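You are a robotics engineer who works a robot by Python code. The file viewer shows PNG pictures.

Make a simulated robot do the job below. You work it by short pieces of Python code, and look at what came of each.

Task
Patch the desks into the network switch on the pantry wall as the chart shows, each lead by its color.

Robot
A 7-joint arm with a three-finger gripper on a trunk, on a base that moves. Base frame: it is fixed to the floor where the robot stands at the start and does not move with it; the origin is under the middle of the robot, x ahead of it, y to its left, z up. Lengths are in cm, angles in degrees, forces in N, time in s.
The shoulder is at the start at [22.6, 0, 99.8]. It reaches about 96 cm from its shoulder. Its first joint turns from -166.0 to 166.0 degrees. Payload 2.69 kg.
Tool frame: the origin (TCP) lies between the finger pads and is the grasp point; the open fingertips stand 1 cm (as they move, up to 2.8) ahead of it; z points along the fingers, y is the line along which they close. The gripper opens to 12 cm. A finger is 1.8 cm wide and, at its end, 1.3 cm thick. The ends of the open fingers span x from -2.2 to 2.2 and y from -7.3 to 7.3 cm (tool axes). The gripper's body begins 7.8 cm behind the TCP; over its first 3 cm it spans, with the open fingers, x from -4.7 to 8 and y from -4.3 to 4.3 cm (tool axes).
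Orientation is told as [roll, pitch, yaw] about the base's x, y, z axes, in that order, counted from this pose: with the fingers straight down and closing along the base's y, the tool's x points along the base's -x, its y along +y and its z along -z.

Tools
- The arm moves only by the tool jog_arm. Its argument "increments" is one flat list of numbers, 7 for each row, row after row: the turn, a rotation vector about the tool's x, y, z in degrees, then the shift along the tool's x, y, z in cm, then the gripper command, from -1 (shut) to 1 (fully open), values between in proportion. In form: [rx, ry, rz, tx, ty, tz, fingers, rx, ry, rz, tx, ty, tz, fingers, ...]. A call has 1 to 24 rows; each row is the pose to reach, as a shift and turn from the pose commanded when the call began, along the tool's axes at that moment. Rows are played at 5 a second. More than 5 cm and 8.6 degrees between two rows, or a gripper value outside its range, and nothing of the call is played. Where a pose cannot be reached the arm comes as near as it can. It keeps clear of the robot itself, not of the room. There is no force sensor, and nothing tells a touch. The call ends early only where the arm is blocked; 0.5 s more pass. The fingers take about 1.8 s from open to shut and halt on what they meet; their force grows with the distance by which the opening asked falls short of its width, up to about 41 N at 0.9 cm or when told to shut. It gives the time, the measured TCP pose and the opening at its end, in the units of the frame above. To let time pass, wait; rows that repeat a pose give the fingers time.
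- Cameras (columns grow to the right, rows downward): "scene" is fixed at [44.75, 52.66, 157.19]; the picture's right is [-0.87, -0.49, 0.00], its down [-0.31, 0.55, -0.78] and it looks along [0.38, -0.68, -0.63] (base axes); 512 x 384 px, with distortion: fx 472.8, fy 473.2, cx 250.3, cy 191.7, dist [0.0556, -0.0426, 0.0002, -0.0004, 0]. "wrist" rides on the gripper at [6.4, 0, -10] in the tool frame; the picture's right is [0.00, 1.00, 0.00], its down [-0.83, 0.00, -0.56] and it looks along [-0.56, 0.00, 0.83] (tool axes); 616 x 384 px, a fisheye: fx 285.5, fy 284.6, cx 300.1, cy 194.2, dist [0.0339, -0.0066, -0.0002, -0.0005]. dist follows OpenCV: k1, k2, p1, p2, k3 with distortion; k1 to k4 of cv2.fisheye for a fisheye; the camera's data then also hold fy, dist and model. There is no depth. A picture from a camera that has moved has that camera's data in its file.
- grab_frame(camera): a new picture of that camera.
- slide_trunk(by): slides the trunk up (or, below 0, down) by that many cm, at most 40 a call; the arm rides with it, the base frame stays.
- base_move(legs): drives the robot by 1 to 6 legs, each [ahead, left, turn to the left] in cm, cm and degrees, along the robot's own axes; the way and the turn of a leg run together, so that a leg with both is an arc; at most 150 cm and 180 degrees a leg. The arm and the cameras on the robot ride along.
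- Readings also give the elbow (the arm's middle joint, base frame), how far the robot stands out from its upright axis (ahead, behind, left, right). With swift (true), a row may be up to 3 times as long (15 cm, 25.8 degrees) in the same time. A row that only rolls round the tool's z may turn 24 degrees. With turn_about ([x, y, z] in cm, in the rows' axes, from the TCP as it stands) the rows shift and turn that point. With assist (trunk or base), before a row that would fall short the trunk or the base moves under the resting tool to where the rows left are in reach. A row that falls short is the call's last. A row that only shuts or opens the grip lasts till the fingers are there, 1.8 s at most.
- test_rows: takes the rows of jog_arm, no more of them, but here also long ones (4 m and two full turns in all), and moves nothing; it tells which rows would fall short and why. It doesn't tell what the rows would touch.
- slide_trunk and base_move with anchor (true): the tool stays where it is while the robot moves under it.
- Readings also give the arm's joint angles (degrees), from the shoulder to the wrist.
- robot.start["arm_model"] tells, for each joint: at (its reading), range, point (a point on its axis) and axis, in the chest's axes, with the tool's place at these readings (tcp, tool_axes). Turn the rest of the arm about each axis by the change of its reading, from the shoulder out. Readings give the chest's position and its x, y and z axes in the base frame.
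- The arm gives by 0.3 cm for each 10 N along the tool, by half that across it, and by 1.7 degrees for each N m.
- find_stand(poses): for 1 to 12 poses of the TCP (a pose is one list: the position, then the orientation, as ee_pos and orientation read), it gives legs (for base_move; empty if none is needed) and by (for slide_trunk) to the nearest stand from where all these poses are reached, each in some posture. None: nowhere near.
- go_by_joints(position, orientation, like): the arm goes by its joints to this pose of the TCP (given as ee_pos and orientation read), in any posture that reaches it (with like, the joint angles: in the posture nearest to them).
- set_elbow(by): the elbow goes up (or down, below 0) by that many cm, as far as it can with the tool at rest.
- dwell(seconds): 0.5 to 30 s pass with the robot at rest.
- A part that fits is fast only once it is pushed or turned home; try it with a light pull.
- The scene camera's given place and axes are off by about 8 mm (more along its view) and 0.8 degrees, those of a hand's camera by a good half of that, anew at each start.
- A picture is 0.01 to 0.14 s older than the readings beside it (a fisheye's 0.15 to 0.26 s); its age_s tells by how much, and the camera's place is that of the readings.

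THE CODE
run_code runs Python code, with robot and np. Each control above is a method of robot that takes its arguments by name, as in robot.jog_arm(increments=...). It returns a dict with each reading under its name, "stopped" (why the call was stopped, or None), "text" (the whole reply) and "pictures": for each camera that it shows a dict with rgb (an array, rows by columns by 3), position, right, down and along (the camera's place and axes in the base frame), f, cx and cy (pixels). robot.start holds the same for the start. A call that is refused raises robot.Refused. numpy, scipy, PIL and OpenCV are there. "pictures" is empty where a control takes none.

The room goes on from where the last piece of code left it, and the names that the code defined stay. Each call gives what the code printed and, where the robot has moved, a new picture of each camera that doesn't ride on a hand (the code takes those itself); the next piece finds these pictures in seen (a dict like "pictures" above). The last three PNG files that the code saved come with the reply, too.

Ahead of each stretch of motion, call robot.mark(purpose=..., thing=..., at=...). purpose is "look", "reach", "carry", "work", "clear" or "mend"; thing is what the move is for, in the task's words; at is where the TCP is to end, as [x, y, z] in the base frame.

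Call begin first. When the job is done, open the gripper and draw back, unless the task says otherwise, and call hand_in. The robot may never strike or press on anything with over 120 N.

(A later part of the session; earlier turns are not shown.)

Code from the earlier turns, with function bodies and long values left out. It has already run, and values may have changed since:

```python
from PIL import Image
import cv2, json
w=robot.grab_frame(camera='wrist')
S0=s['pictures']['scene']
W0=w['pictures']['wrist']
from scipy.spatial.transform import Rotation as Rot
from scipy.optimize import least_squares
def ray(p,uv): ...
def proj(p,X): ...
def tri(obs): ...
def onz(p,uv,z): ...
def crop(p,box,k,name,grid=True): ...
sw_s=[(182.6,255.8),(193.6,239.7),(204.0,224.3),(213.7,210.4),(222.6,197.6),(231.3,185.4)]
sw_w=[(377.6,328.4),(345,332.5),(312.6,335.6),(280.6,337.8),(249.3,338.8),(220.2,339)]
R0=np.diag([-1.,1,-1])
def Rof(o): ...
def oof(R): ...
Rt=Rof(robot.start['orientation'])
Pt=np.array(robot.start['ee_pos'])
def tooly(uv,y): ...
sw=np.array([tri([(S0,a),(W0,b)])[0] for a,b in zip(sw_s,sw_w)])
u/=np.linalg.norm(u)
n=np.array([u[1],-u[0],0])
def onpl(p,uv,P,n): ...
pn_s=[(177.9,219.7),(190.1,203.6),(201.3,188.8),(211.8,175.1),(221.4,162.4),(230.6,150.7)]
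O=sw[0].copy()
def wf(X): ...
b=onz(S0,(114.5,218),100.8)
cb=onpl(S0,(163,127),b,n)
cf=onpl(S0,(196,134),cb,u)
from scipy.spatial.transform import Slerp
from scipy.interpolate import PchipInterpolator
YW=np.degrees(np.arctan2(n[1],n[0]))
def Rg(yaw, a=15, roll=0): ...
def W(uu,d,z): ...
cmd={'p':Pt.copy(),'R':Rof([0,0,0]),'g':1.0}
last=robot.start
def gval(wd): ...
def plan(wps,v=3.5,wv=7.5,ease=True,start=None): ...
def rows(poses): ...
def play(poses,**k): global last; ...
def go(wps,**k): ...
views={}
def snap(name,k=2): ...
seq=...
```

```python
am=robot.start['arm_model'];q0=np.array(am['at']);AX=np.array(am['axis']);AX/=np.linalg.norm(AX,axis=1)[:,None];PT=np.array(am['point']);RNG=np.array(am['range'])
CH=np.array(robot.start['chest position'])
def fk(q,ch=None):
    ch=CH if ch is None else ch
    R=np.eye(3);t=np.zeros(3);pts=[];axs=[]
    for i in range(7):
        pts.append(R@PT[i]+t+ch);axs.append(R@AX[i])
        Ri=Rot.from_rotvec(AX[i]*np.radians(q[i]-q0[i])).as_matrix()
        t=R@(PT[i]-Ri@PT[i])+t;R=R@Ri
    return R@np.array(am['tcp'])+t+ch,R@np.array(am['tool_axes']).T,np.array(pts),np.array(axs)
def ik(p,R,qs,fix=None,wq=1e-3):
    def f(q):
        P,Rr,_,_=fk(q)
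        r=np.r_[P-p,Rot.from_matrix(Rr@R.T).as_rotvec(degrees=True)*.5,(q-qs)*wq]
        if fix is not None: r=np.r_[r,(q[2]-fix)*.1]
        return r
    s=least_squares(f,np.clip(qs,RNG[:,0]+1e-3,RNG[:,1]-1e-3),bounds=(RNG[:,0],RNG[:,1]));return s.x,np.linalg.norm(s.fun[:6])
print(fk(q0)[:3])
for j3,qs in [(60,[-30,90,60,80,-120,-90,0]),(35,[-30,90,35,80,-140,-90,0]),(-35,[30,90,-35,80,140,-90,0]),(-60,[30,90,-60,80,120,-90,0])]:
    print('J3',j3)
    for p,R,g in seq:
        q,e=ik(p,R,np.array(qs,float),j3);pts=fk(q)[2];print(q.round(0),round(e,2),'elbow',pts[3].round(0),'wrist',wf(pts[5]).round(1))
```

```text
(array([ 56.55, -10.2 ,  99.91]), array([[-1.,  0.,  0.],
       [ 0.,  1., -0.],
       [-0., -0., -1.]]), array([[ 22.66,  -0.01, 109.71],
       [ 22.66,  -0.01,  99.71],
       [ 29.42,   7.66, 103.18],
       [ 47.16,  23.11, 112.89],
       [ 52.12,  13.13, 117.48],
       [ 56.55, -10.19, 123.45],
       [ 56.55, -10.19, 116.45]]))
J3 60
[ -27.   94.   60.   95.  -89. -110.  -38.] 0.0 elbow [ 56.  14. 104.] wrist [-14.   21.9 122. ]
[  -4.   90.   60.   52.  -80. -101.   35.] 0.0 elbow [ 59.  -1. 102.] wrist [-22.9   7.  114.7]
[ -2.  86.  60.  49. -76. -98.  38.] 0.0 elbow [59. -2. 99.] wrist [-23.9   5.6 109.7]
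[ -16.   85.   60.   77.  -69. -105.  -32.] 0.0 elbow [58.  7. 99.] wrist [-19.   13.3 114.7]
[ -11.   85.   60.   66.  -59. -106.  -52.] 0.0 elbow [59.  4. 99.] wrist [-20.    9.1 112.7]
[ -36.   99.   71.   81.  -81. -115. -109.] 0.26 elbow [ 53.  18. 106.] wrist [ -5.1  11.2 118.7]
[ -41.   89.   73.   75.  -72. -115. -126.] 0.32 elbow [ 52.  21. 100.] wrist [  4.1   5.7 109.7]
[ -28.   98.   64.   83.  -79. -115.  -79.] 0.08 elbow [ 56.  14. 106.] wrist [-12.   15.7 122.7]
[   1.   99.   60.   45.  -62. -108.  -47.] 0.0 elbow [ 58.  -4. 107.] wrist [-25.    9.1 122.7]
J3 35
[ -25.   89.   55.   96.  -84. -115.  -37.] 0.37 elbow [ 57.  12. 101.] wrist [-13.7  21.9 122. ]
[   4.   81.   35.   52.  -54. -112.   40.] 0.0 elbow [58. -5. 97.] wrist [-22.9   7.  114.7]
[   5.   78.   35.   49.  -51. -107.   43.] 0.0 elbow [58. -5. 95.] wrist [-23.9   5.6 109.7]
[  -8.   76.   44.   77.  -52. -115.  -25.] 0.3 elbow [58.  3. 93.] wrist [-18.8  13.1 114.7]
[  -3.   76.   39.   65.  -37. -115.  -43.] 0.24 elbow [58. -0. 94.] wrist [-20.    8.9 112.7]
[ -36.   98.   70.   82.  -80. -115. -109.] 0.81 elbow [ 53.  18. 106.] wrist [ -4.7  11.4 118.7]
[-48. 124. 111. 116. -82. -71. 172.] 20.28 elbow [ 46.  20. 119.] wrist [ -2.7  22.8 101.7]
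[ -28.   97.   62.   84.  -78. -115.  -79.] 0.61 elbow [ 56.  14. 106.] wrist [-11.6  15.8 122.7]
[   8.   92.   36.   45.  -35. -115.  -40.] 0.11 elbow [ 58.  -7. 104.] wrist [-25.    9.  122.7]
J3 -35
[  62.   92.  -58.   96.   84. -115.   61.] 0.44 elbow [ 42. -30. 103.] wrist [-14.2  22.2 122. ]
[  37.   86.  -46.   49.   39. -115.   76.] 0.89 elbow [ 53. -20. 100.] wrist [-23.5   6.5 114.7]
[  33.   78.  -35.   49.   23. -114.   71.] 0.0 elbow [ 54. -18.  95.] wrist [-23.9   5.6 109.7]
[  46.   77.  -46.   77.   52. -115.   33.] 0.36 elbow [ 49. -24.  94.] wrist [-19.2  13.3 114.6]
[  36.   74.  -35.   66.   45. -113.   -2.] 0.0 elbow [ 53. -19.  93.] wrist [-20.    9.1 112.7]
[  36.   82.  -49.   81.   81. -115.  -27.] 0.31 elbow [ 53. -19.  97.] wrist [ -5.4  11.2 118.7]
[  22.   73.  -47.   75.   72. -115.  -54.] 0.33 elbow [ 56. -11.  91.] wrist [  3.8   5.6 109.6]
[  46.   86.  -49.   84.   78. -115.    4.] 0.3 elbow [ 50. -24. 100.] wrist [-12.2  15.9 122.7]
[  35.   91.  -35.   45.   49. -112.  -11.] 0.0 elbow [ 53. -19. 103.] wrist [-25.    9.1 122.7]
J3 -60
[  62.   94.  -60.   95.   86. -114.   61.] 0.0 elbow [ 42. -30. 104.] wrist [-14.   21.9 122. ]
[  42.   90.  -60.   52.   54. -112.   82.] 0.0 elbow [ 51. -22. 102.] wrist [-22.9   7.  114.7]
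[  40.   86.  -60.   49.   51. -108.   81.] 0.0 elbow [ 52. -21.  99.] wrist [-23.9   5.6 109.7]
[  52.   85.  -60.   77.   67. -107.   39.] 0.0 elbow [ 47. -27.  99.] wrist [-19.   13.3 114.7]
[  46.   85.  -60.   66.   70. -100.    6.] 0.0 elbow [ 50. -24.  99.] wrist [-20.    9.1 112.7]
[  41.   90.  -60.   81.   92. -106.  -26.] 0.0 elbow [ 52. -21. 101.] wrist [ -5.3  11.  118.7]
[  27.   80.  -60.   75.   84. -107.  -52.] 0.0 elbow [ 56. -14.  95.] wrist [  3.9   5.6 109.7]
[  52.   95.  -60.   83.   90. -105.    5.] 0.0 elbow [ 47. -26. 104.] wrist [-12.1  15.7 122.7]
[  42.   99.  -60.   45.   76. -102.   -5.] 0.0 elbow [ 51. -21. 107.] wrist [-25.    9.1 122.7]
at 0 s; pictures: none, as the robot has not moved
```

```python
def jpath(qa,qb,N=21,pr=False):
    F=[fk(qa+(qb-qa)*t) for t in np.linspace(0,1,N)];P=np.array([f[0] for f in F])
    a,b=P[0],P[-1];t=np.clip((P-a)@(b-a)/((b-a)@(b-a)),0,1);dev=np.linalg.norm(P-(a+np.outer(t,b-a)),axis=1)
    if pr:
        for f in F[::2]: print(f[0].round(0),'wrist',f[2][5].round(0),'elb',f[2][3].round(0),'z',f[1][:,2].round(2))
    return dev.max(),min(a[2],b[2])-P[:,2].min(),P[:,0].max(),np.linalg.norm(np.diff(P,axis=0),axis=1).sum()
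for p,R in [(W(-17,22,101),Rg(-20,20)),(W(-17,20,102),Rg(0,45)),(W(-25,22,103),Rg(-30,50)),(W(-15,22,108),Rg(0,70))]:
  for j3,qs in [(70,[-30,90,60,80,-90,-90,0]),(110,[-30,120,110,80,-130,-90,0]),(-60,[30,90,-60,80,90,-90,0]),(0,[0,70,0,80,0,-90,0])]:
    q,e=ik(p,R,np.array(qs,float),j3);print(p.round(0),q.round(0),round(e,2),np.round(jpath(q0,q),1))
q,e=ik(W(-17,22,101),Rg(-20,20),np.array([30,90,-60,80,90,-90,0.]),-60);jpath(q0,q,pr=True)
q,e=ik(W(-17,22,101),Rg(-20,20),np.array([-30,90,60,80,-90,-90,0.]),70);jpath(q0,q,pr=True)
```

```text
[ 69. -18. 101.] [ -40.  113.   70.  108. -102.  -89.  -54.] 0.0 [33.3  0.  78.3 94.1]
[ 69. -18. 101.] [ -42.  124.   77.  107. -111.  -78.  -50.] 0.59 [32.2  0.  78.1 90.9]
[ 69. -18. 101.] [  74.   98.  -60.  108.   91. -104.   54.] 0.0 [ 70.3   0.   75.7 218. ]
[ 69. -18. 101.] [ -27.   89.   51.  108.  -82. -115.  -54.] 0.88 [ 37.5   0.   79.5 105.2]
[ 71. -17. 102.] [-39. 112.  70. 122. -74. -91. -85.] 0.0 [33.2  0.  74.8 86.5]
[ 71. -17. 102.] [-42. 124.  76. 121. -80. -79. -89.] 0.65 [32.2  0.  74.3 82.7]
[ 71. -17. 102.] [ 87.  93. -60. 122.  82. -78.  37.] 0.0 [ 67.6   0.   74.3 208.4]
[ 71. -17. 102.] [  57.   62.  -29.  122.   56. -115.   21.] 0.79 [ 58.3   0.   75.3 169. ]
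[ 71. -26. 103.] [-40. 111.  70. 123. -75. -68. -64.] 0.0 [28.6  0.  71.6 78.1]
[ 71. -26. 103.] [-44. 124.  76. 122. -80. -55. -68.] 0.63 [27.5  0.  71.3 73.5]
[ 71. -26. 103.] [ 86.  92. -60. 123.  62. -92.  60.] 0.0 [ 67.6   0.   76.1 213.5]
[ 71. -26. 103.] [  -6.   63.   33.  123.  -38. -115.  -32.] 1.26 [ 39.8   0.   75.6 108.9]
[ 69. -16. 108.] [ -49.  124.   69.  136.  -58.  -86. -100.] 0.03 [30.4  0.  69.8 76. ]
[ 69. -16. 108.] [ -48.  124.   71.  136.  -56.  -87. -102.] 0.96 [30.5  0.  70.2 75.8]
[ 69. -16. 108.] [100.  94. -60. 136.  66. -55.  51.] 0.0 [ 66.4   0.   70.1 199.8]
[ 69. -16. 108.] [  35.   51.   -2.  136.   36. -115.    6.] 0.12 [ 49.9   0.   70.4 136.8]
[ 57. -10. 100.] wrist [ 57. -10. 123.] elb [ 47.  23. 113.] z [ 0. -0. -1.]
[ 53. -27. 110.] wrist [ 50. -14. 130.] elb [ 51.  18. 113.] z [ 0.11 -0.52 -0.84]
[ 42. -36. 125.] wrist [ 44. -15. 135.] elb [ 54.  12. 113.] z [-0.07 -0.9  -0.43]
[ 29. -34. 141.] wrist [ 39. -13. 139.] elb [ 56.   5. 113.] z [-0.42 -0.9   0.1 ]
[ 21. -20. 155.] wrist [ 37.  -8. 141.] elb [ 57.  -1. 112.] z [-0.66 -0.5   0.56]
[ 24.  -1. 161.] wrist [ 37.  -4. 142.] elb [ 56.  -8. 112.] z [-0.59  0.13  0.8 ]
[ 37.  15. 159.] wrist [ 41.  -0. 142.] elb [ 54. -14. 111.] z [-0.19  0.66  0.72]
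[ 55.  21. 148.] wrist [ 47.   1. 139.] elb [ 51. -20. 110.] z [0.34 0.87 0.36]
[ 70.  15. 132.] wrist [ 53.  -1. 135.] elb [ 47. -25. 109.] z [ 0.72  0.68 -0.15]
[ 76.  -1. 115.] wrist [ 59.  -7. 130.] elb [ 42. -30. 108.] z [ 0.72  0.26 -0.65]
[ 69. -18. 101.] wrist [ 62. -15. 123.] elb [ 35. -33. 107.] z [ 0.32 -0.12 -0.94]
[ 57. -10. 100.] wrist [ 57. -10. 123.] elb [ 47.  23. 113.] z [ 0. -0. -1.]
[ 52. -19. 102.] wrist [ 57. -11. 123.] elb [ 47.  23. 113.] z [-0.22 -0.36 -0.91]
[ 49. -27. 108.] wrist [ 58. -11. 123.] elb [ 48.  22. 113.] z [-0.37 -0.67 -0.65]
[ 49. -32. 116.] wrist [ 58. -12. 123.] elb [ 48.  22. 114.] z [-0.38 -0.88 -0.3 ]
[ 54. -35. 124.] wrist [ 59. -12. 123.] elb [ 48.  21. 114.] z [-0.21 -0.98  0.01]
[ 61. -36. 128.] wrist [ 59. -13. 123.] elb [ 49.  21. 114.] z [ 0.08 -0.98  0.19]
[ 70. -34. 127.] wrist [ 60. -13. 123.] elb [ 49.  20. 114.] z [ 0.41 -0.89  0.17]
[ 76. -31. 122.] wrist [ 60. -14. 123.] elb [ 49.  20. 114.] z [ 0.66 -0.75 -0.04]
[ 78. -27. 114.] wrist [ 61. -14. 123.] elb [ 49.  19. 115.] z [ 0.74 -0.57 -0.37]
[ 76. -23. 106.] wrist [ 61. -14. 123.] elb [ 50.  19. 115.] z [ 0.61 -0.35 -0.71]
[ 69. -18. 101.] wrist [ 62. -15. 123.] elb [ 50.  18. 115.] z [ 0.32 -0.12 -0.94]
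at 0 s; pictures: none, as the robot has not moved
```

```python
p1=W(-19,23,100);R1=Rg(-25,18)
q1,e=ik(p1,R1,np.array([-40,110,70,100,-100,-90,-50.]),72);print(p1,q1,e,jpath(q0,q1))
robot.mark(purpose='reach',thing='blue lead, right plug',at=[float(x) for x in W(-30,5.6,87)])
try:
    r=robot.go_by_joints(position=[float(x) for x in p1],orientation=[float(x) for x in oof(R1)],like=[float(x) for x in q1])
    print(r['text']);last=r;cmd.update(p=p1.copy(),R=R1.copy());snap('w1')
except robot.Refused as ex: print('refused',ex)
```

```text
[ 68.76 -19.81 100.  ] [ -36.86  113.76   72.    106.92 -104.33  -87.36  -50.34] 2.895373046312204e-05 (np.float64(32.86023025420449), np.float64(0.0), np.float64(77.76130877312353), np.float64(93.8886929910802))
time: 5.2
ee_pos: [68.77, -19.84, 100.04]
orientation: [0.1, -18.0, -24.7]
gripper_width: 11.98
joint angles: [-35.9, 111.5, 70.7, 107.0, -102.4, -89.7, -51.2]
elbow: [51.34, 16.43, 114.09]
trunk travel left (down, up): [-57.5, 3.8]
robot x, y, heading: [0.19, -0.27, -0.1]
stands out: [74.0, 30.6, 30.6, 30.6]
chest position: [12.67, -0.01, 99.74]
chest axes: [[1.0, 0.0, -0.0001], [0.0, 1.0, -0.0001], [0.0001, 0.0001, 1.0]]
at 5 s; pictures: scene, w1.png
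```

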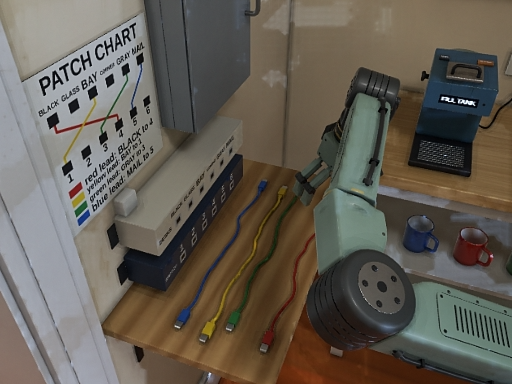

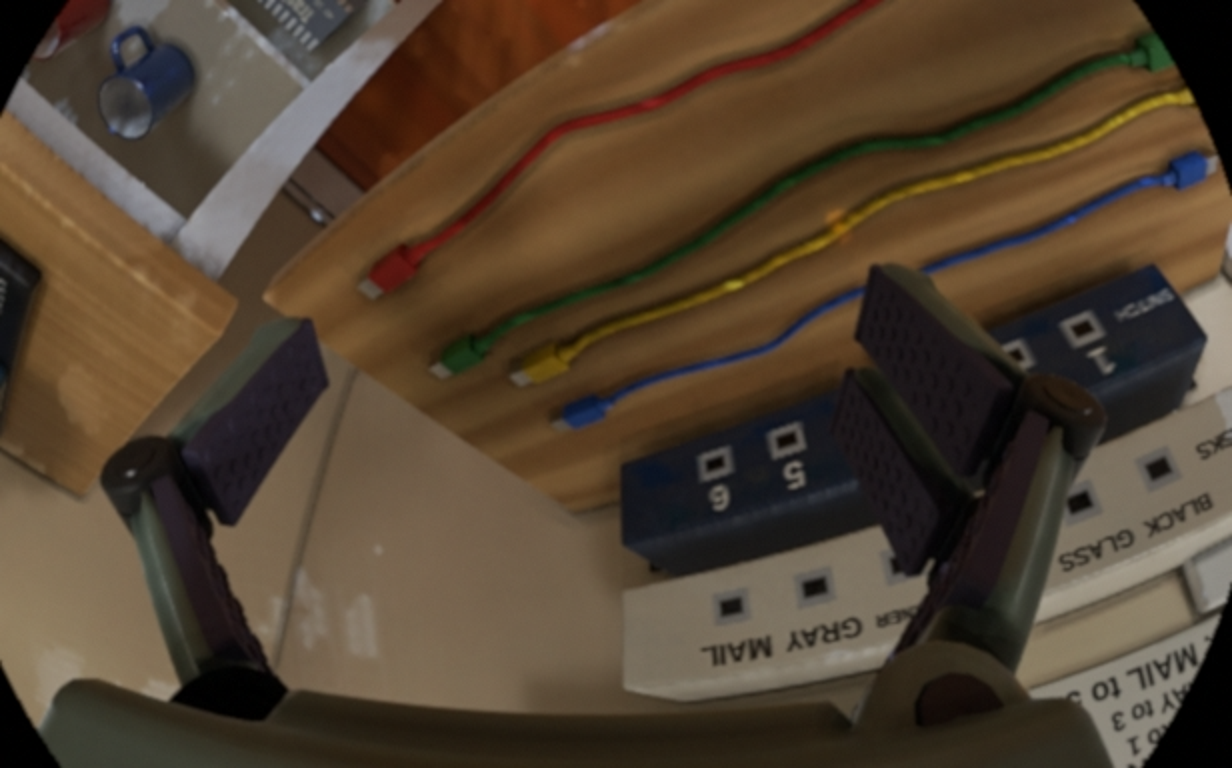

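```python
S1=seen['scene'];crop(S1,(280,55,410,220),7,'a.png')
crop(views['w1'],(295,185,475,355),7,'b.png');crop(views['w1'],(470,60,616,300),5,'c.png')
print(fk(np.array(last['joint angles']))[0])
```

```text
[ 68.75 -19.86  99.89]
at 5 s; pictures: a.png, b.png, c.png
```

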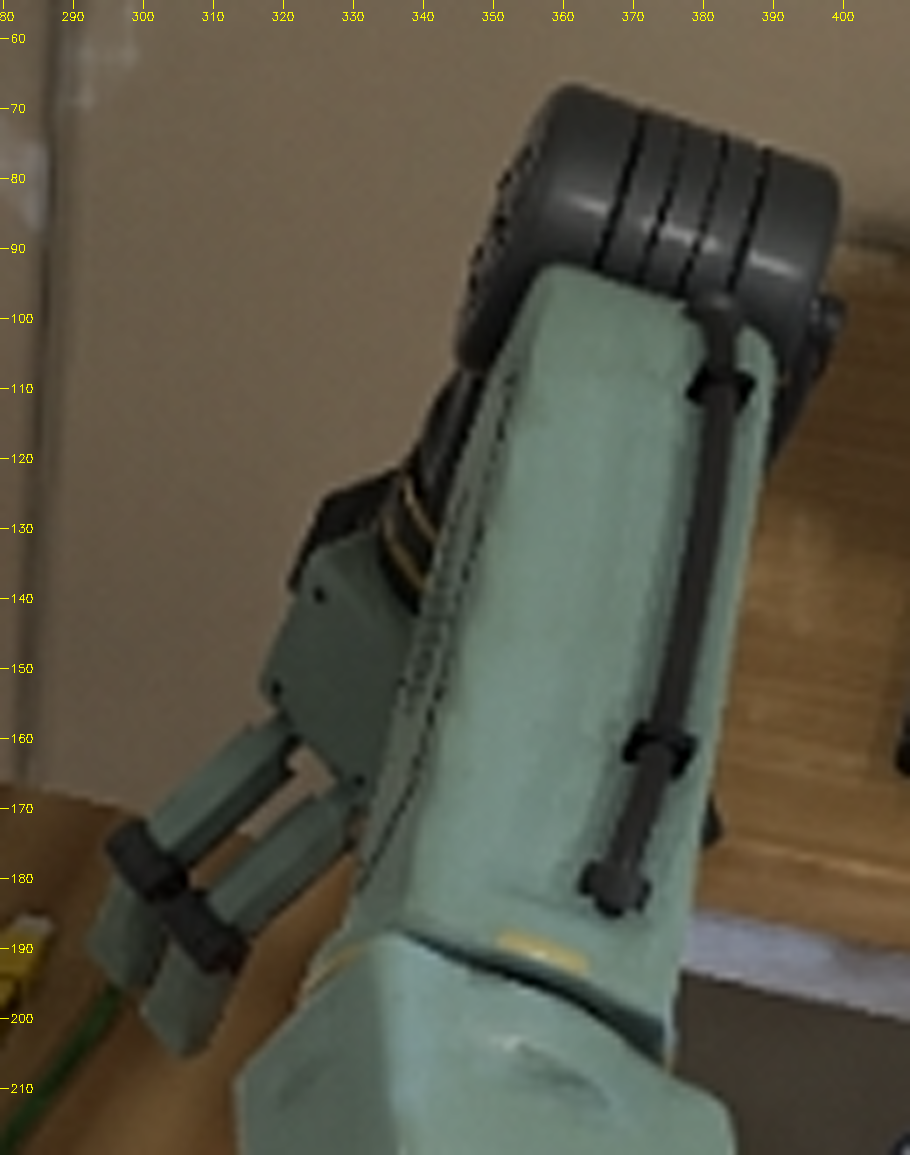

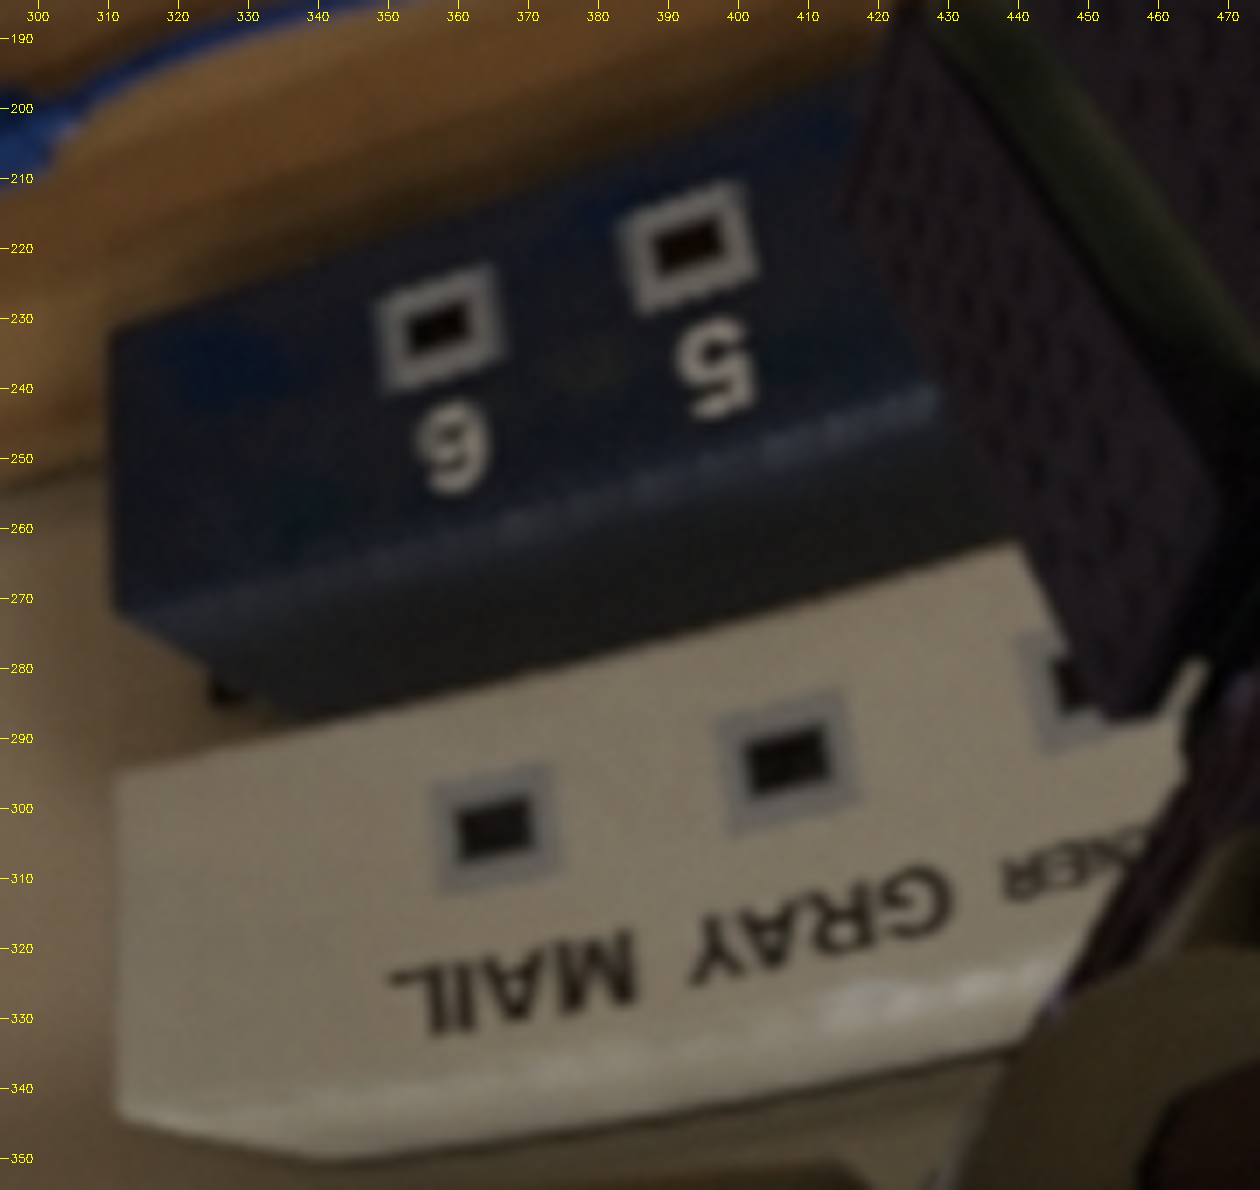

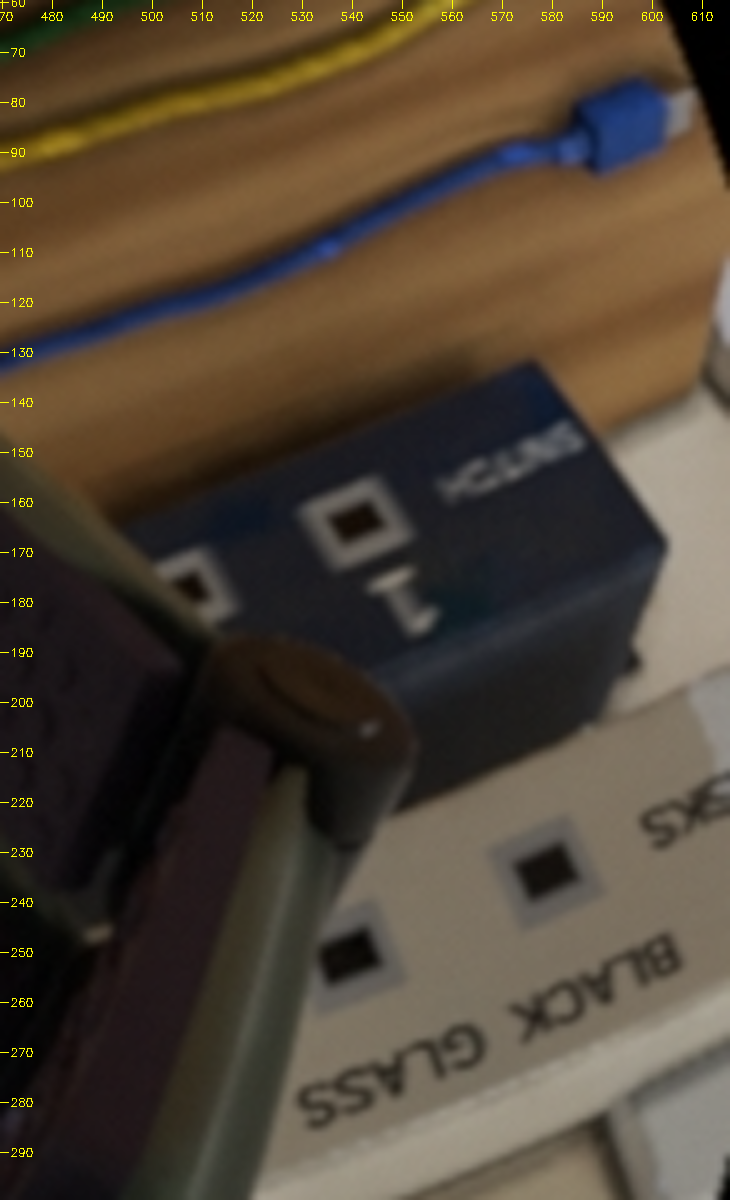

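```python
def toolpl(p,uv,ax,val,tp,tR):
    d=tR.T@ray(p,uv);c=tR.T@(p['position']-tp);return c+d*(val-c[ax])/d[ax]
v=views['w1']
for uv,y in [((316.5,152.5),4.3),((324,133),4.3),((329,170),4.3),((320.5,138),2),((326,125),2),((292.5,190),7),((298,196),7),((300,199),7),((306,205),7)]: print(uv,toolpl(S1,uv,1,y,v['tp'],v['tR']))
wp=[(W(-26.5,10.5,95),Rg(YW-90,15,0),gval(5))]
pl=plan(wp);print(len(pl),robot.test_rows(increments=rows(pl))['text'])
play(pl);snap('w2')
```

```text
(316.5, 152.5) [-1.42  4.3  -8.39]
(324, 133) [ -1.67   4.3  -13.35]
(329, 170) [ 2.54  4.3  -7.77]
(320.5, 138) [-3.42  2.   -9.21]
(326, 125) [ -3.48   2.   -12.6 ]
(292.5, 190) [-1.15  7.    1.25]
(298, 196) [0.58 7.   1.09]
(300, 199) [1.28 7.   1.22]
(306, 205) [3.07 7.   0.93]
10 every row is in reach
t 7.6 pos [82.24, -25.41, 94.85] err [ 0.09  0.17 -0.15] [-0.01  0.1  -0.26] w 5.05 J [-14.5, 99.6, 75.1, 65.1, -100.3, -94.5, 28.9] stop None
at 8 s; pictures: scene, w2.png
```

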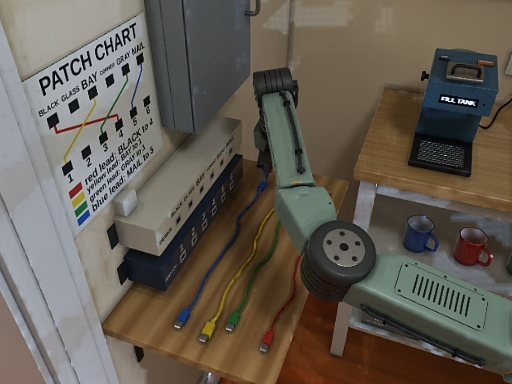

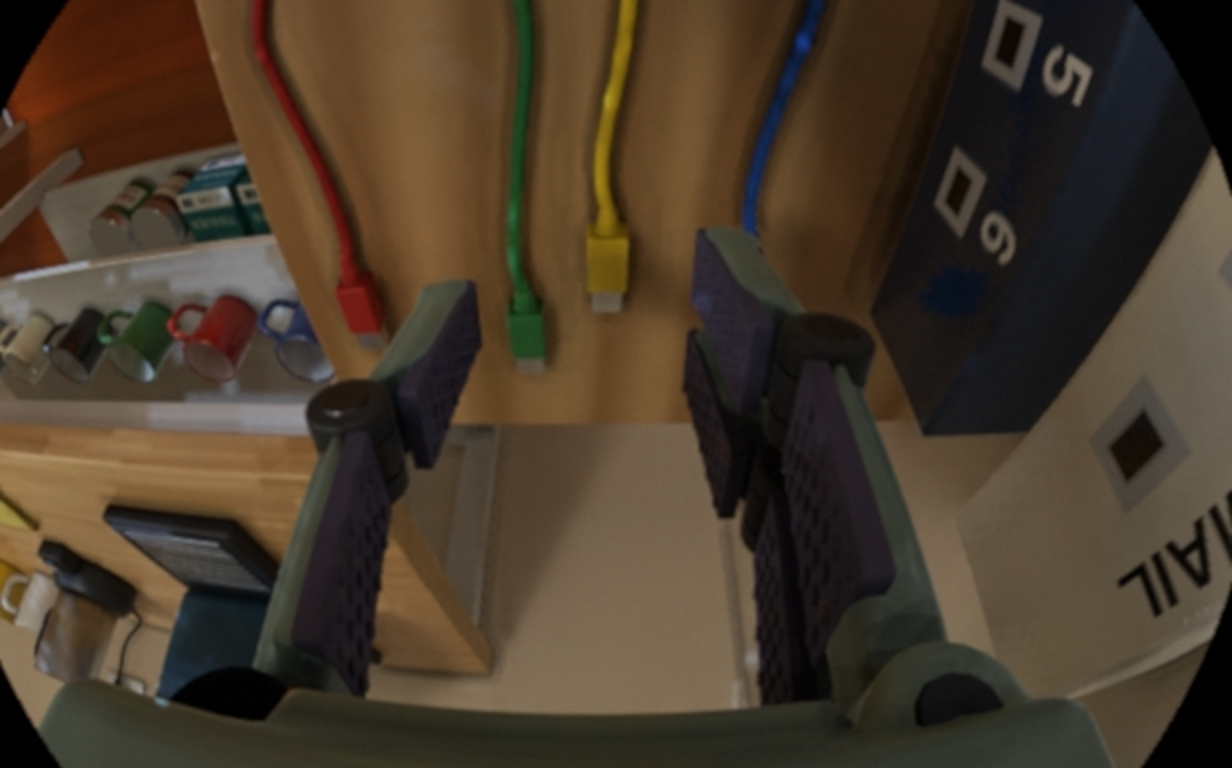

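```python
from scipy import ndimage as ndi
def blob(p,uv,rad=14,frac=.5):
    g=p['rgb'].astype(np.float32).mean(2);K=6
    x0=int(round(uv[0]))-rad;y0=int(round(uv[1]))-rad
    xs,ys=np.meshgrid(x0+np.arange(2*rad*K+1)/K,y0+np.arange(2*rad*K+1)/K)
    im=cv2.remap(g,xs.astype(np.float32),ys.astype(np.float32),cv2.INTER_CUBIC,borderMode=cv2.BORDER_REPLICATE)
    c=rad*K;lo=im[c-K:c+K+1,c-K:c+K+1].min()
    # frame level: median over rays of the max along ray
    an=np.linspace(0,2*np.pi,36,endpoint=False);rr=np.arange(0,int(rad*K*.6))
    hi=np.median([im[(c+rr*np.sin(a)).astype(int),(c+rr*np.cos(a)).astype(int)].max() for a in an])
    lab,_=ndi.label(im<lo+frac*(hi-lo));m=lab==lab[c,c]
    pts=np.c_[xs[m],ys[m]];d=ray(p,pts);X=p['position']+d*(((O-p['position'])@n)/(d@n))[:,None]
    Q=wf(X)[:,[0,2]];h=cv2.convexHull(Q.astype(np.float32));M=cv2.moments(h);cu,cz=M['m10']/M['m00'],M['m01']/M['m00']
    return proj(p,W(cu,0,cz)),np.sqrt(12*np.array([M['mu20'],M['mu02']])/M['m00'])
obs=[] # (view, name, uv)
def addp(vn,name,uv,rad=14):
    c,sz=blob(views[vn],uv,rad);obs.append((vn,name,c));print(vn,name,c,sz)
for i,a in enumerate(sw_w): addp('w0','s%d'%(i+1),a,11)
for nm,a in [('s6',(357.3,231.5)),('s5',(393,219.7)),('s1',(541,164)),('p6',(365.3,303)),('p5',(407,293.5)),('p1',(578.7,234))]: addp('w1',nm,a,13)
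addp('w2','s5',(505,21),20);addp('w2','s6',(479.7,95),18);addp('w2','p6',(568.5,222.5),34)
crop(views['w2'],(150,95,330,200),7,'a.png');crop(views['w1'],(165,110,315,225),8,'b.png');crop(views['w2'],(420,0,616,280),4,'c.png')
```

```text
w0 s1 [377.84 328.66] [1.17 0.78]
w0 s2 [345.41 332.84] [1.17 0.77]
w0 s3 [312.73 336.02] [1.15 0.76]
w0 s4 [280.52 338.03] [1.15 0.74]
w0 s5 [249.54 339.03] [1.15 0.74]
w0 s6 [220.25 339.03] [1.12 0.73]
w1 s6 [357.05 231.42] [1.18 0.8 ]
w1 s5 [392.8  219.61] [1.21 0.83]
w1 s1 [540.82 163.9 ] [1.26 0.86]
w1 p6 [365.11 302.99] [1.25 0.89]
w1 p5 [406.93 293.23] [1.24 0.85]
w1 p1 [578.82 233.82] [1.29 0.9 ]
w2 s5 [504.32  20.72] [1.23 0.85]
w2 s6 [478.54  95.25] [1.23 0.85]
w2 p6 [567.26 222.89] [1.24 0.87]
at 8 s; pictures: a.png, b.png, c.png
```

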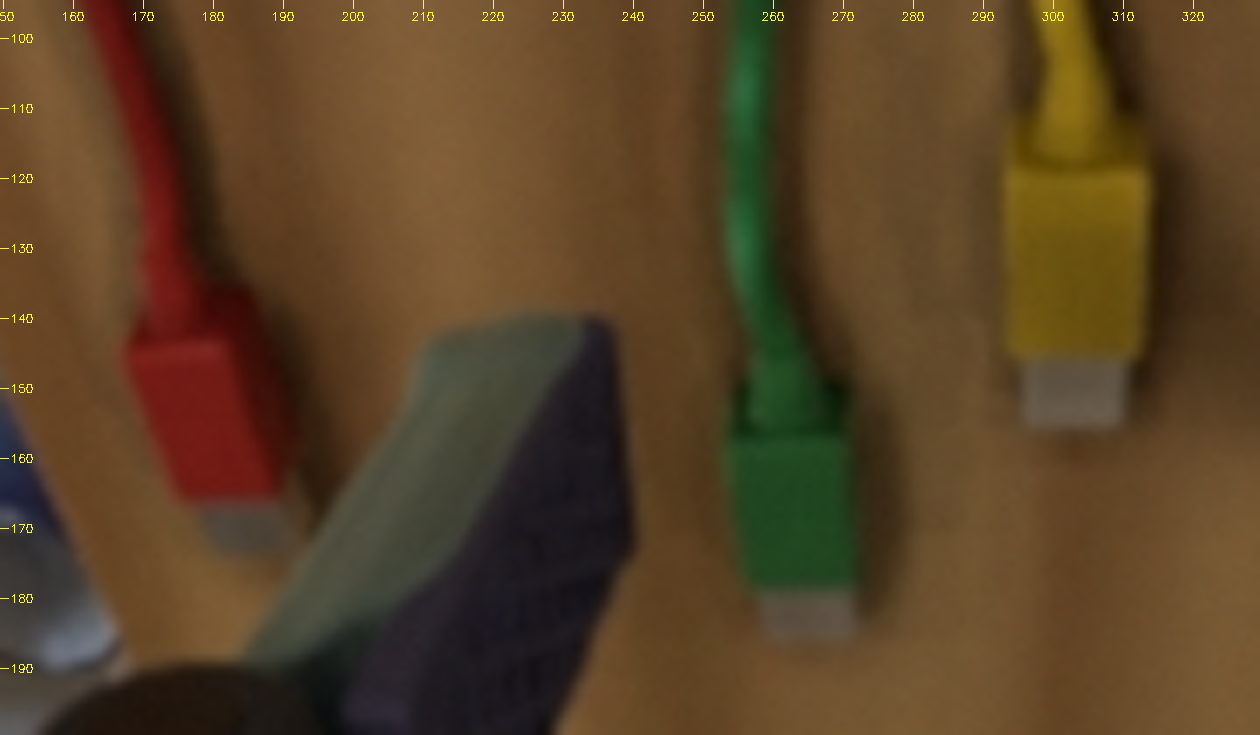

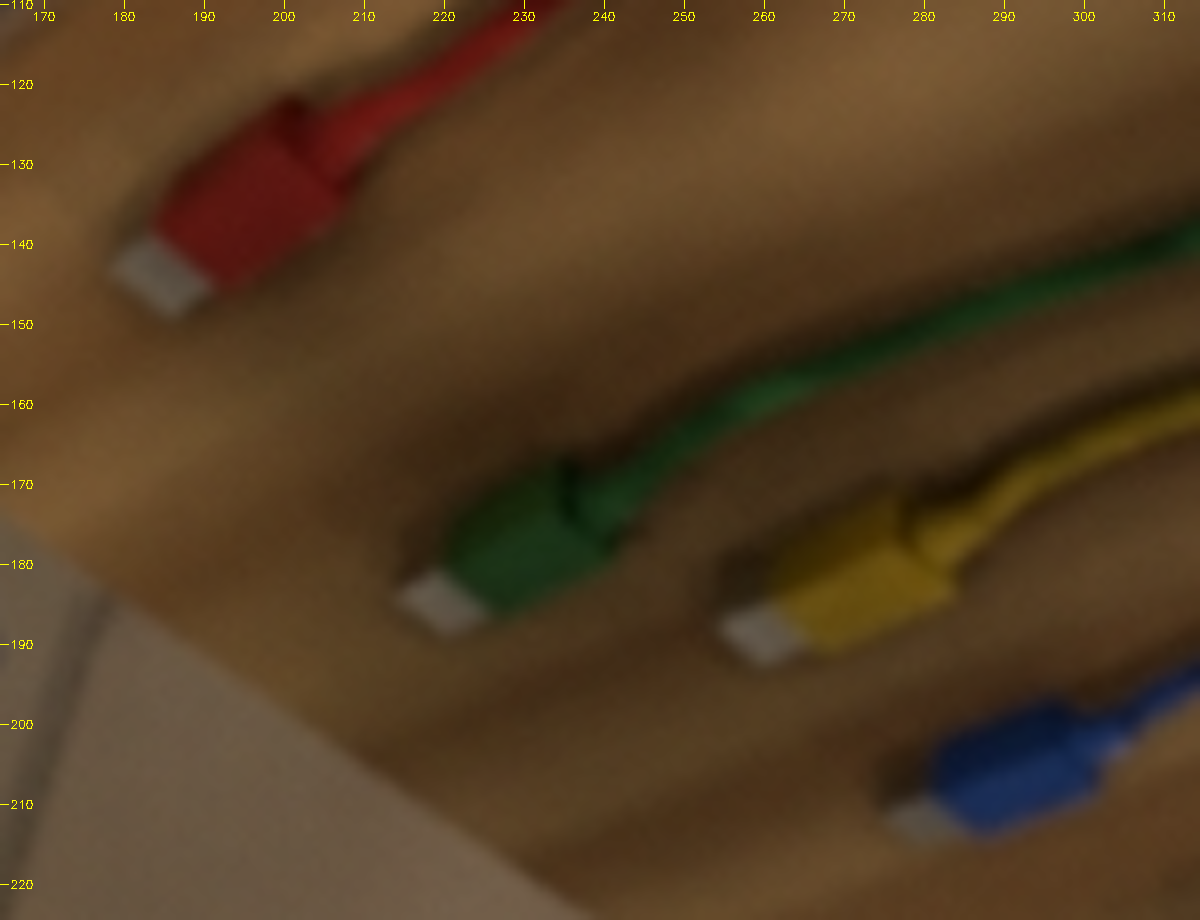

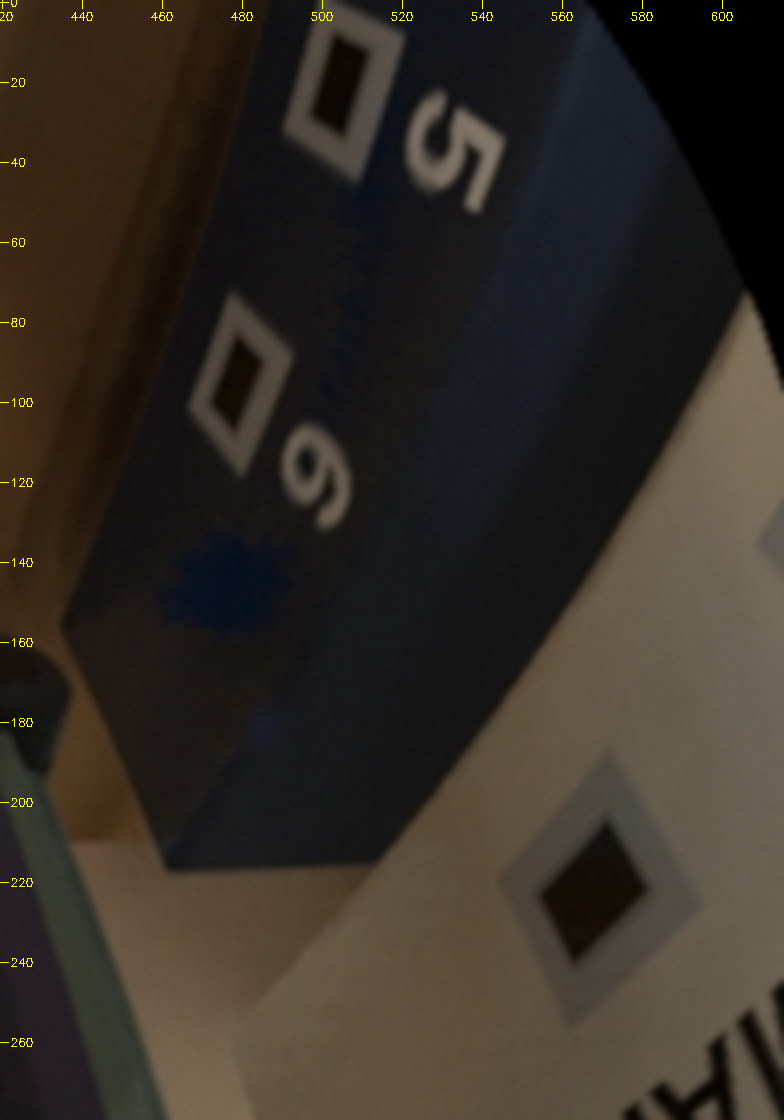

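```python
for k,v in views.items():
    Rc=np.array([v['right'],v['down'],v['along']]).T
    print(k,np.round(v['tR'].T@(v['position']-v['tp']),3).tolist(),np.round(Rot.from_matrix(v['tR'].T@Rc).as_euler('zyx',degrees=True),3).tolist())
crop(views['w0'],(100,145,190,275),7,'a.png');crop(views['w0'],(400,120,520,300),6,'b.png');crop(views['w2'],(190,105,410,270),5,'c.png')
```

```text
w0 [6.402, 0.03, -10.131] [89.697, -33.76, -0.192]
w1 [6.452, -0.102, -10.098] [89.818, -33.87, -0.021]
w2 [6.346, -0.11, -10.179] [89.66, -33.735, -0.243]
at 8 s; pictures: a.png, b.png, c.png
```

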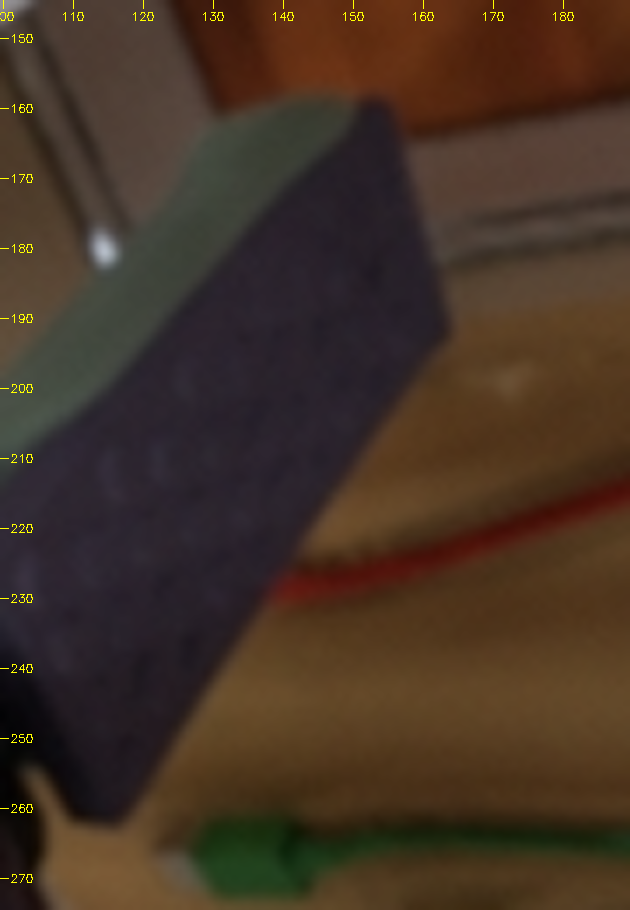

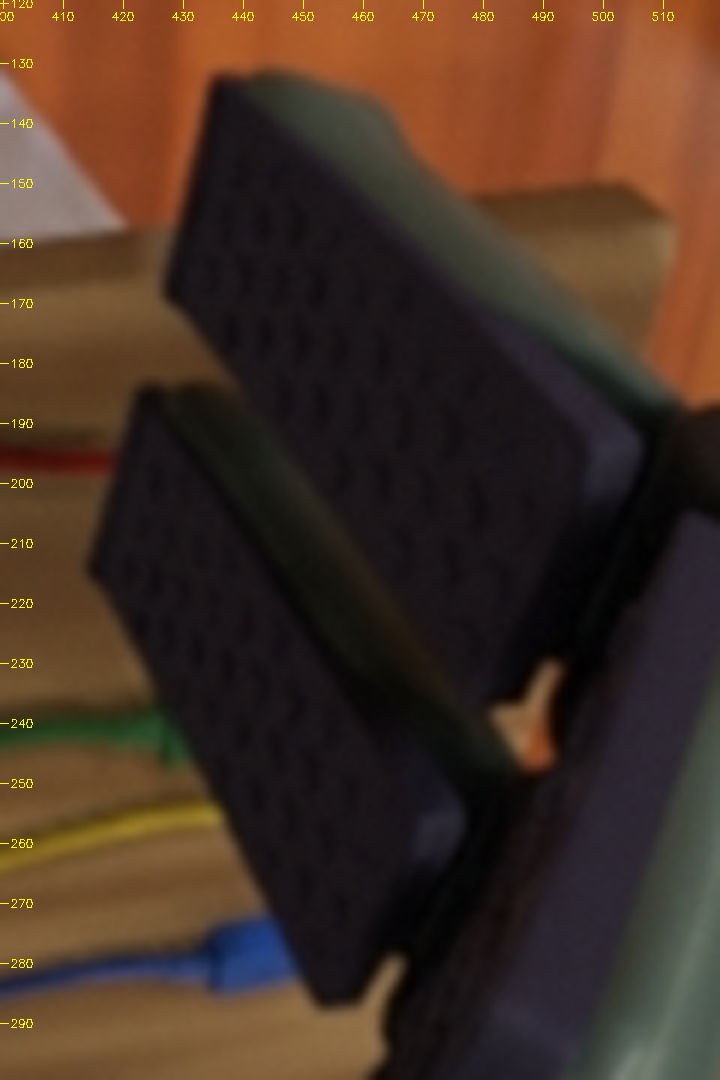

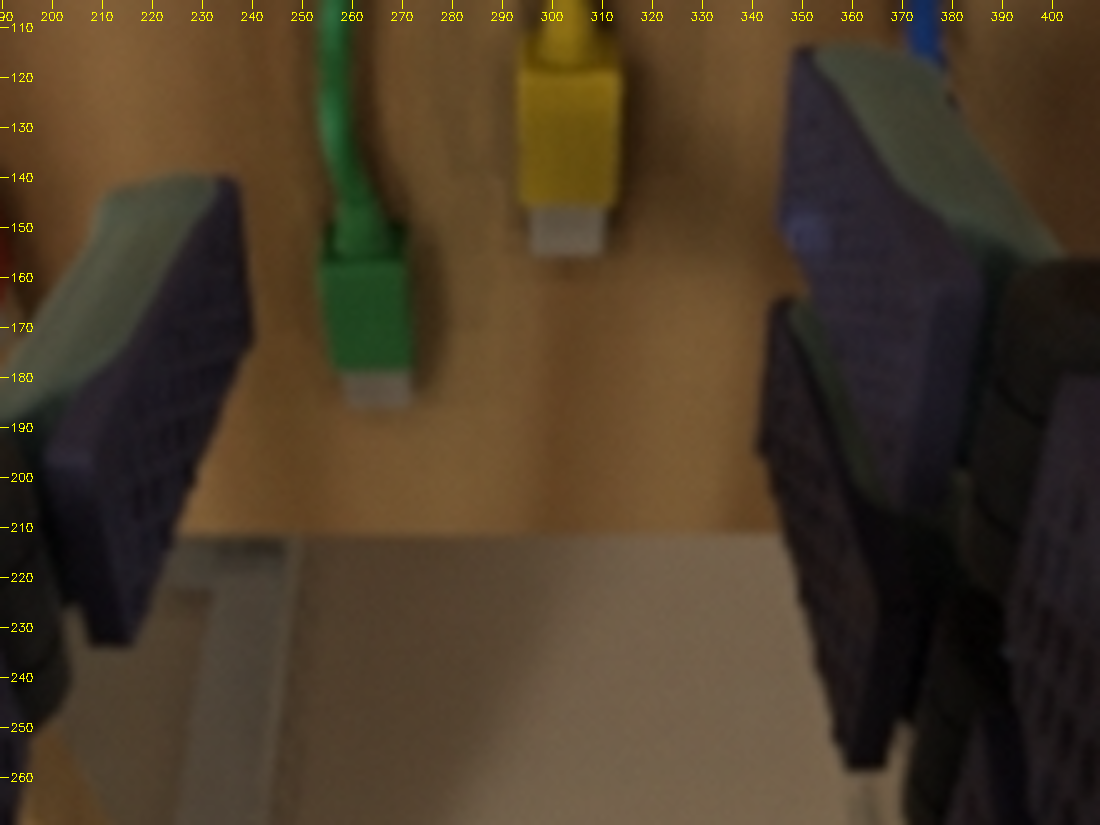

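```python
RCT=Rot.from_euler('zyx',[89.72,-33.79,-0.15],degrees=True).as_matrix()
RCT=np.array([[0,1,0],[-np.cos(np.radians(33.8)),0,-np.sin(np.radians(33.8))],[-np.sin(np.radians(33.8)),0,np.cos(np.radians(33.8))]]).T
PCT=np.array([6.4,0,-10.1])
def camR(p):
    M=np.array([p['right'],p['down'],p['along']]).T;U,_,V=np.linalg.svd(M);return U@V
def corr(p,x):
    q=dict(p);Rc=camR(p);q['position']=p['position']+Rc@x[:3];R2=Rc@Rot.from_rotvec(x[3:6],degrees=True).as_matrix()
    q['right'],q['down'],q['along']=R2.T;return q
views['S']=S0
for i,a in enumerate(sw_s): obs.append(('S','s%d'%(i+1),np.array(a)))
for i,a in enumerate(pn_s): obs.append(('S','p%d'%(i+1),np.array(a)))
# plug corners: (view, plug, code) code: part, t sign ; parts: TB top back, TF top front, BB bottom back, N nose top front
pob=[]
def addc(vn,pl,**k):
    for c,uv in k.items(): pob.append((vn,pl,c,np.array(uv,float)))
addc('w2','yR',TBm=(293.2,118.7),TBp=(313.8,118.7),TFm=(294,145.5),TFp=(312.7,145.5),Nm=(295.6,155.7),Np=(310.6,155.7))
addc('w2','gR',TBm=(253.6,156.6),TBp=(270.7,156.6),TFm=(256.5,178.7),TFp=(272.2,178.5),Nm=(258.8,186),Np=(271.8,186),BBp=(271.3,149))
addc('w2','rR',TBm=(167.3,143.8),TBp=(181.5,143),TFm=(175.3,166.5),TFp=(189,166),BBp=(184.5,135.5),Nm=(180,173.5))
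addc('w1','yR',TBm=(277,177.7),TBp=(284,184),TFp=(268,191.5),BBm=(276.3,171.3),Nm=(254.5,187.7),Np=(260,193))
addc('w1','gR',TBp=(241.5,179.5),TFp=(227.3,186.8),Nm=(214,184.3),Np=(219.8,189),BBm=(235.3,167))
addc('w1','rR',TBp=(208,135.5),TFp=(192.8,146.5),Nm=(178.5,143.5),Np=(185.7,149.3),BBm=(201,121.5))
addc('w1','bR',TBp=(302.7,208.3),TFp=(287.5,214.5),Nm=(275.3,211.7),Np=(280.7,215.5),BBm=(296.5,196))
addc('S','bL',TFm=(176.3,319.8),TBm=(182.5,308.7),TBp=(189,310.3))
addc('S','yL',TFm=(201.5,332.5),TBm=(207.2,321.3),TBp=(214,323))
addc('S','gL',TFm=(227.3,322),TBm=(232.3,311),TBp=(239,312.5))
addc('S','rL',TFm=(261.3,342),TBm=(265.3,330.5),TBp=(272.5,332))
addc('S','bR',TFm=(267,181.8),TFp=(261.3,180.5));addc('S','yR',TFm=(286.5,188),TFp=(280.7,187));addc('S','gR',TFm=(303.7,182.5),TFp=(298,181.5));addc('S','rR',TFm=(330.3,193),TFp=(324.2,192))
# finger tips (x, side, uv)
fob=[('w0',.9,-1,(155.6,159)),('w0',-.9,-1,(164.2,192)),('w0',2.2,1,(434.6,132)),('w0',.4,1,(426.6,168.5)),('w0',-.4,1,(422.3,183.5)),('w0',-2.2,1,(413.7,214.3)),
('w2',.9,-1,(237.3,140)),('w2',-.9,-1,(240.6,173)),('w2',2.2,1,(348.3,114)),('w2',.4,1,(345.4,150.5)),('w2',-.4,1,(343.6,164.3)),('w2',-2.2,1,(341,195))]
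def plugpt(c,D):
    L,Wd,H,Ln,Wn,Hn=D;sg=1 if c[-1]=='p' else -1
    return np.array({'TB':(-L,sg*Wd/2,H/2),'TF':(0,sg*Wd/2,H/2),'BB':(-L,sg*Wd/2,-H/2),'BF':(0,sg*Wd/2,-H/2),'N':(Ln,sg*Wn/2,Hn/2)}[c[:-1]])
par={'wc':np.zeros(6),'sc':np.zeros(6),'wall':np.array([O[0],O[1],YW,88,97.7,5.,0,0]),'D':np.array([2.55,1.4,1.2,1.2,1.17,.8]),'zs':np.array([83.7]),'f_w0':np.array([1.,6.]),'f_w2':np.array([2.5,2.5])}
for nm,(x,y,h) in {'bL':(81.9,13.3,98),'yL':(76.4,13.3,98),'gL':(73.5,9,98),'rL':(66.2,9.7,98),'bR':(87.8,-30.7,-82),'yR':(82.5,-31,-82),'gR':(79.7,-35,-82),'rR':(72.3,-34.4,-82)}.items(): par[nm]=np.array([x,y,h],float)
def port(nm,P=None):
    wl=(P or par)['wall'];a=np.radians(wl[2]);nn=np.array([np.cos(a),np.sin(a),0]);uu=np.array([-np.sin(a),np.cos(a),0]);i=int(nm[1])-1
    X=np.array([wl[0],wl[1],wl[3]])-uu*i*wl[5]
    if nm[0]=='p': X=X+uu*wl[6]+nn*wl[7];X[2]=wl[4]
    return X
def cam(vn,P=None):
    P=P or par
    if vn=='S': return corr(views[vn],P['sc'])
    return corr(views[vn],P['wc']+P.get('v_'+vn,np.zeros(6)))
def toolcam(P=None):
    q=dict(W0);q['position']=PCT;q['right'],q['down'],q['along']=RCT.T;return corr(q,(P or par)['wc'])
def BA(show=True,sp=.04,sr=.07):
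    for vn in {o[0] for o in obs+pob}:
        if vn!='S': par.setdefault('v_'+vn,np.zeros(6))
    keys=list(par);sz=[len(par[k]) for k in keys]
    def un(x): return dict(zip(keys,np.split(x,np.cumsum(sz)[:-1])))
    def f(x,det=False):
        P=un(x);C={vn:cam(vn,P) for vn in {o[0] for o in obs+pob}};r=[];dd=[]
        for vn,nm,uv in obs: e=proj(C[vn],port(nm,P))-uv;r+=list(e/(.5 if vn=='S' else .25));dd.append((vn,nm,e))
        for vn,pl,c,uv in pob:
            a=np.radians(P[pl][2]);q=plugpt(c,P['D']);X=np.array([P[pl][0]+q[0]*np.cos(a)-q[1]*np.sin(a),P[pl][1]+q[0]*np.sin(a)+q[1]*np.cos(a),P['zs'][0]+P['D'][2]/2+q[2]])
            e=proj(C[vn],X)-uv;r+=list(e/.7);dd.append((vn,pl+c,e))
        tc=toolcam(P)
        for vn,x_,s_,uv in fob:
            z,hw=P['f_'+vn];e=proj(tc,[x_,s_*hw,z])-uv;r+=list(e/1.0);dd.append((vn,'f%.1f'%x_,e))
        for k in keys:
            if k[:2]=='f_': r.append((P[k][1]-views[k[2:]]['gw']/2)/.08)
            if k[:2]=='v_': r+=list(P[k][:3]/sp)+list(P[k][3:]/sr)
            if k[:2] in('bL','yL','gL','rL','bR','yR','gR','rR'): r+=list((P[k]-par[k])/[5,5,30])
        r+=[(P['f_w0'][0]-1)/.1]+list(P['wc']/.5)+list(P['sc']/.9)+[P['wall'][6]/.05,P['wall'][7]/.05,(P['D'][5]-.8)/.03]
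        return dd if det else np.array(r)
    s=least_squares(f,np.concatenate([par[k] for k in keys]),loss='soft_l1',f_scale=2)
    par.update(un(s.x));sd=un(np.sqrt(np.diag(np.linalg.pinv(s.jac.T@s.jac))))
    if show:
        print('cost',s.cost,len(s.fun))
        for k in keys: print(k,np.round(par[k],3).tolist(),'+-',sd[k])
        print([(a,b,np.round(e,1).tolist()) for a,b,e in f(s.x,True) if np.abs(e).max()>(.5 if len(b)==2 else 1.2)])
BA()
```

```text
cost 46.71766785634823 258
wc [0.374, -0.091, 0.566, -0.256, 0.148, -0.014] +- [0.04 0.06 0.1  0.11 0.15 0.12]
sc [-0.331, 0.358, -0.924, 0.707, -0.224, 0.162] +- [0.49 0.46 0.5  0.24 0.26 0.25]
wall [89.73, 2.374, 8.519, 88.165, 97.982, 5.06, 0.036, -0.036] +- [0.13 0.1  0.21 0.13 0.11 0.02 0.02 0.04]
D [2.566, 1.425, 0.991, 1.104, 1.183, 0.803] +- [0.04 0.03 0.05 0.05 0.05 0.03]
zs [84.083] +- [0.14]
f_w0 [1.007, 6.058] +- [0.09 0.05]
f_w2 [2.744, 2.564] +- [0.11 0.03]
bL [82.552, 13.496, 101.885] +- [0.22 0.19 3.51]
yL [76.967, 13.556, 101.284] +- [0.21 0.19 3.32]
gL [74.122, 9.359, 102.166] +- [0.2  0.19 3.38]
rL [66.712, 10.027, 102.985] +- [0.21 0.2  3.12]
bR [89.207, -31.329, -79.613] +- [0.12 0.12 1.78]
yR [83.651, -31.259, -81.623] +- [0.07 0.1  0.75]
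gR [80.772, -35.439, -82.582] +- [0.07 0.11 0.73]
rR [73.342, -34.774, -81.653] +- [0.07 0.11 0.8 ]
v_w2 [-0.003, 0.034, -0.084, -0.072, 0.114, -0.167] +- [0.04 0.04 0.06 0.08 0.1  0.12]
v_w0 [0.005, -0.014, -0.014, 0.013, 0.012, 0.007] +- [0.04 0.04 0.04 0.06 0.07 0.07]
v_w1 [-0.017, -0.033, 0.13, 0.061, -0.201, 0.253] +- [0.04 0.04 0.07 0.06 0.1  0.09]
[('w2', 's5', [-0.1, -0.5]), ('S', 's5', [0.4, -0.6]), ('S', 's6', [0.1, -0.8]), ('w1', 'yRBBm', [1.4, -0.0])]
at 8 s; pictures: none, as the robot has not moved
```

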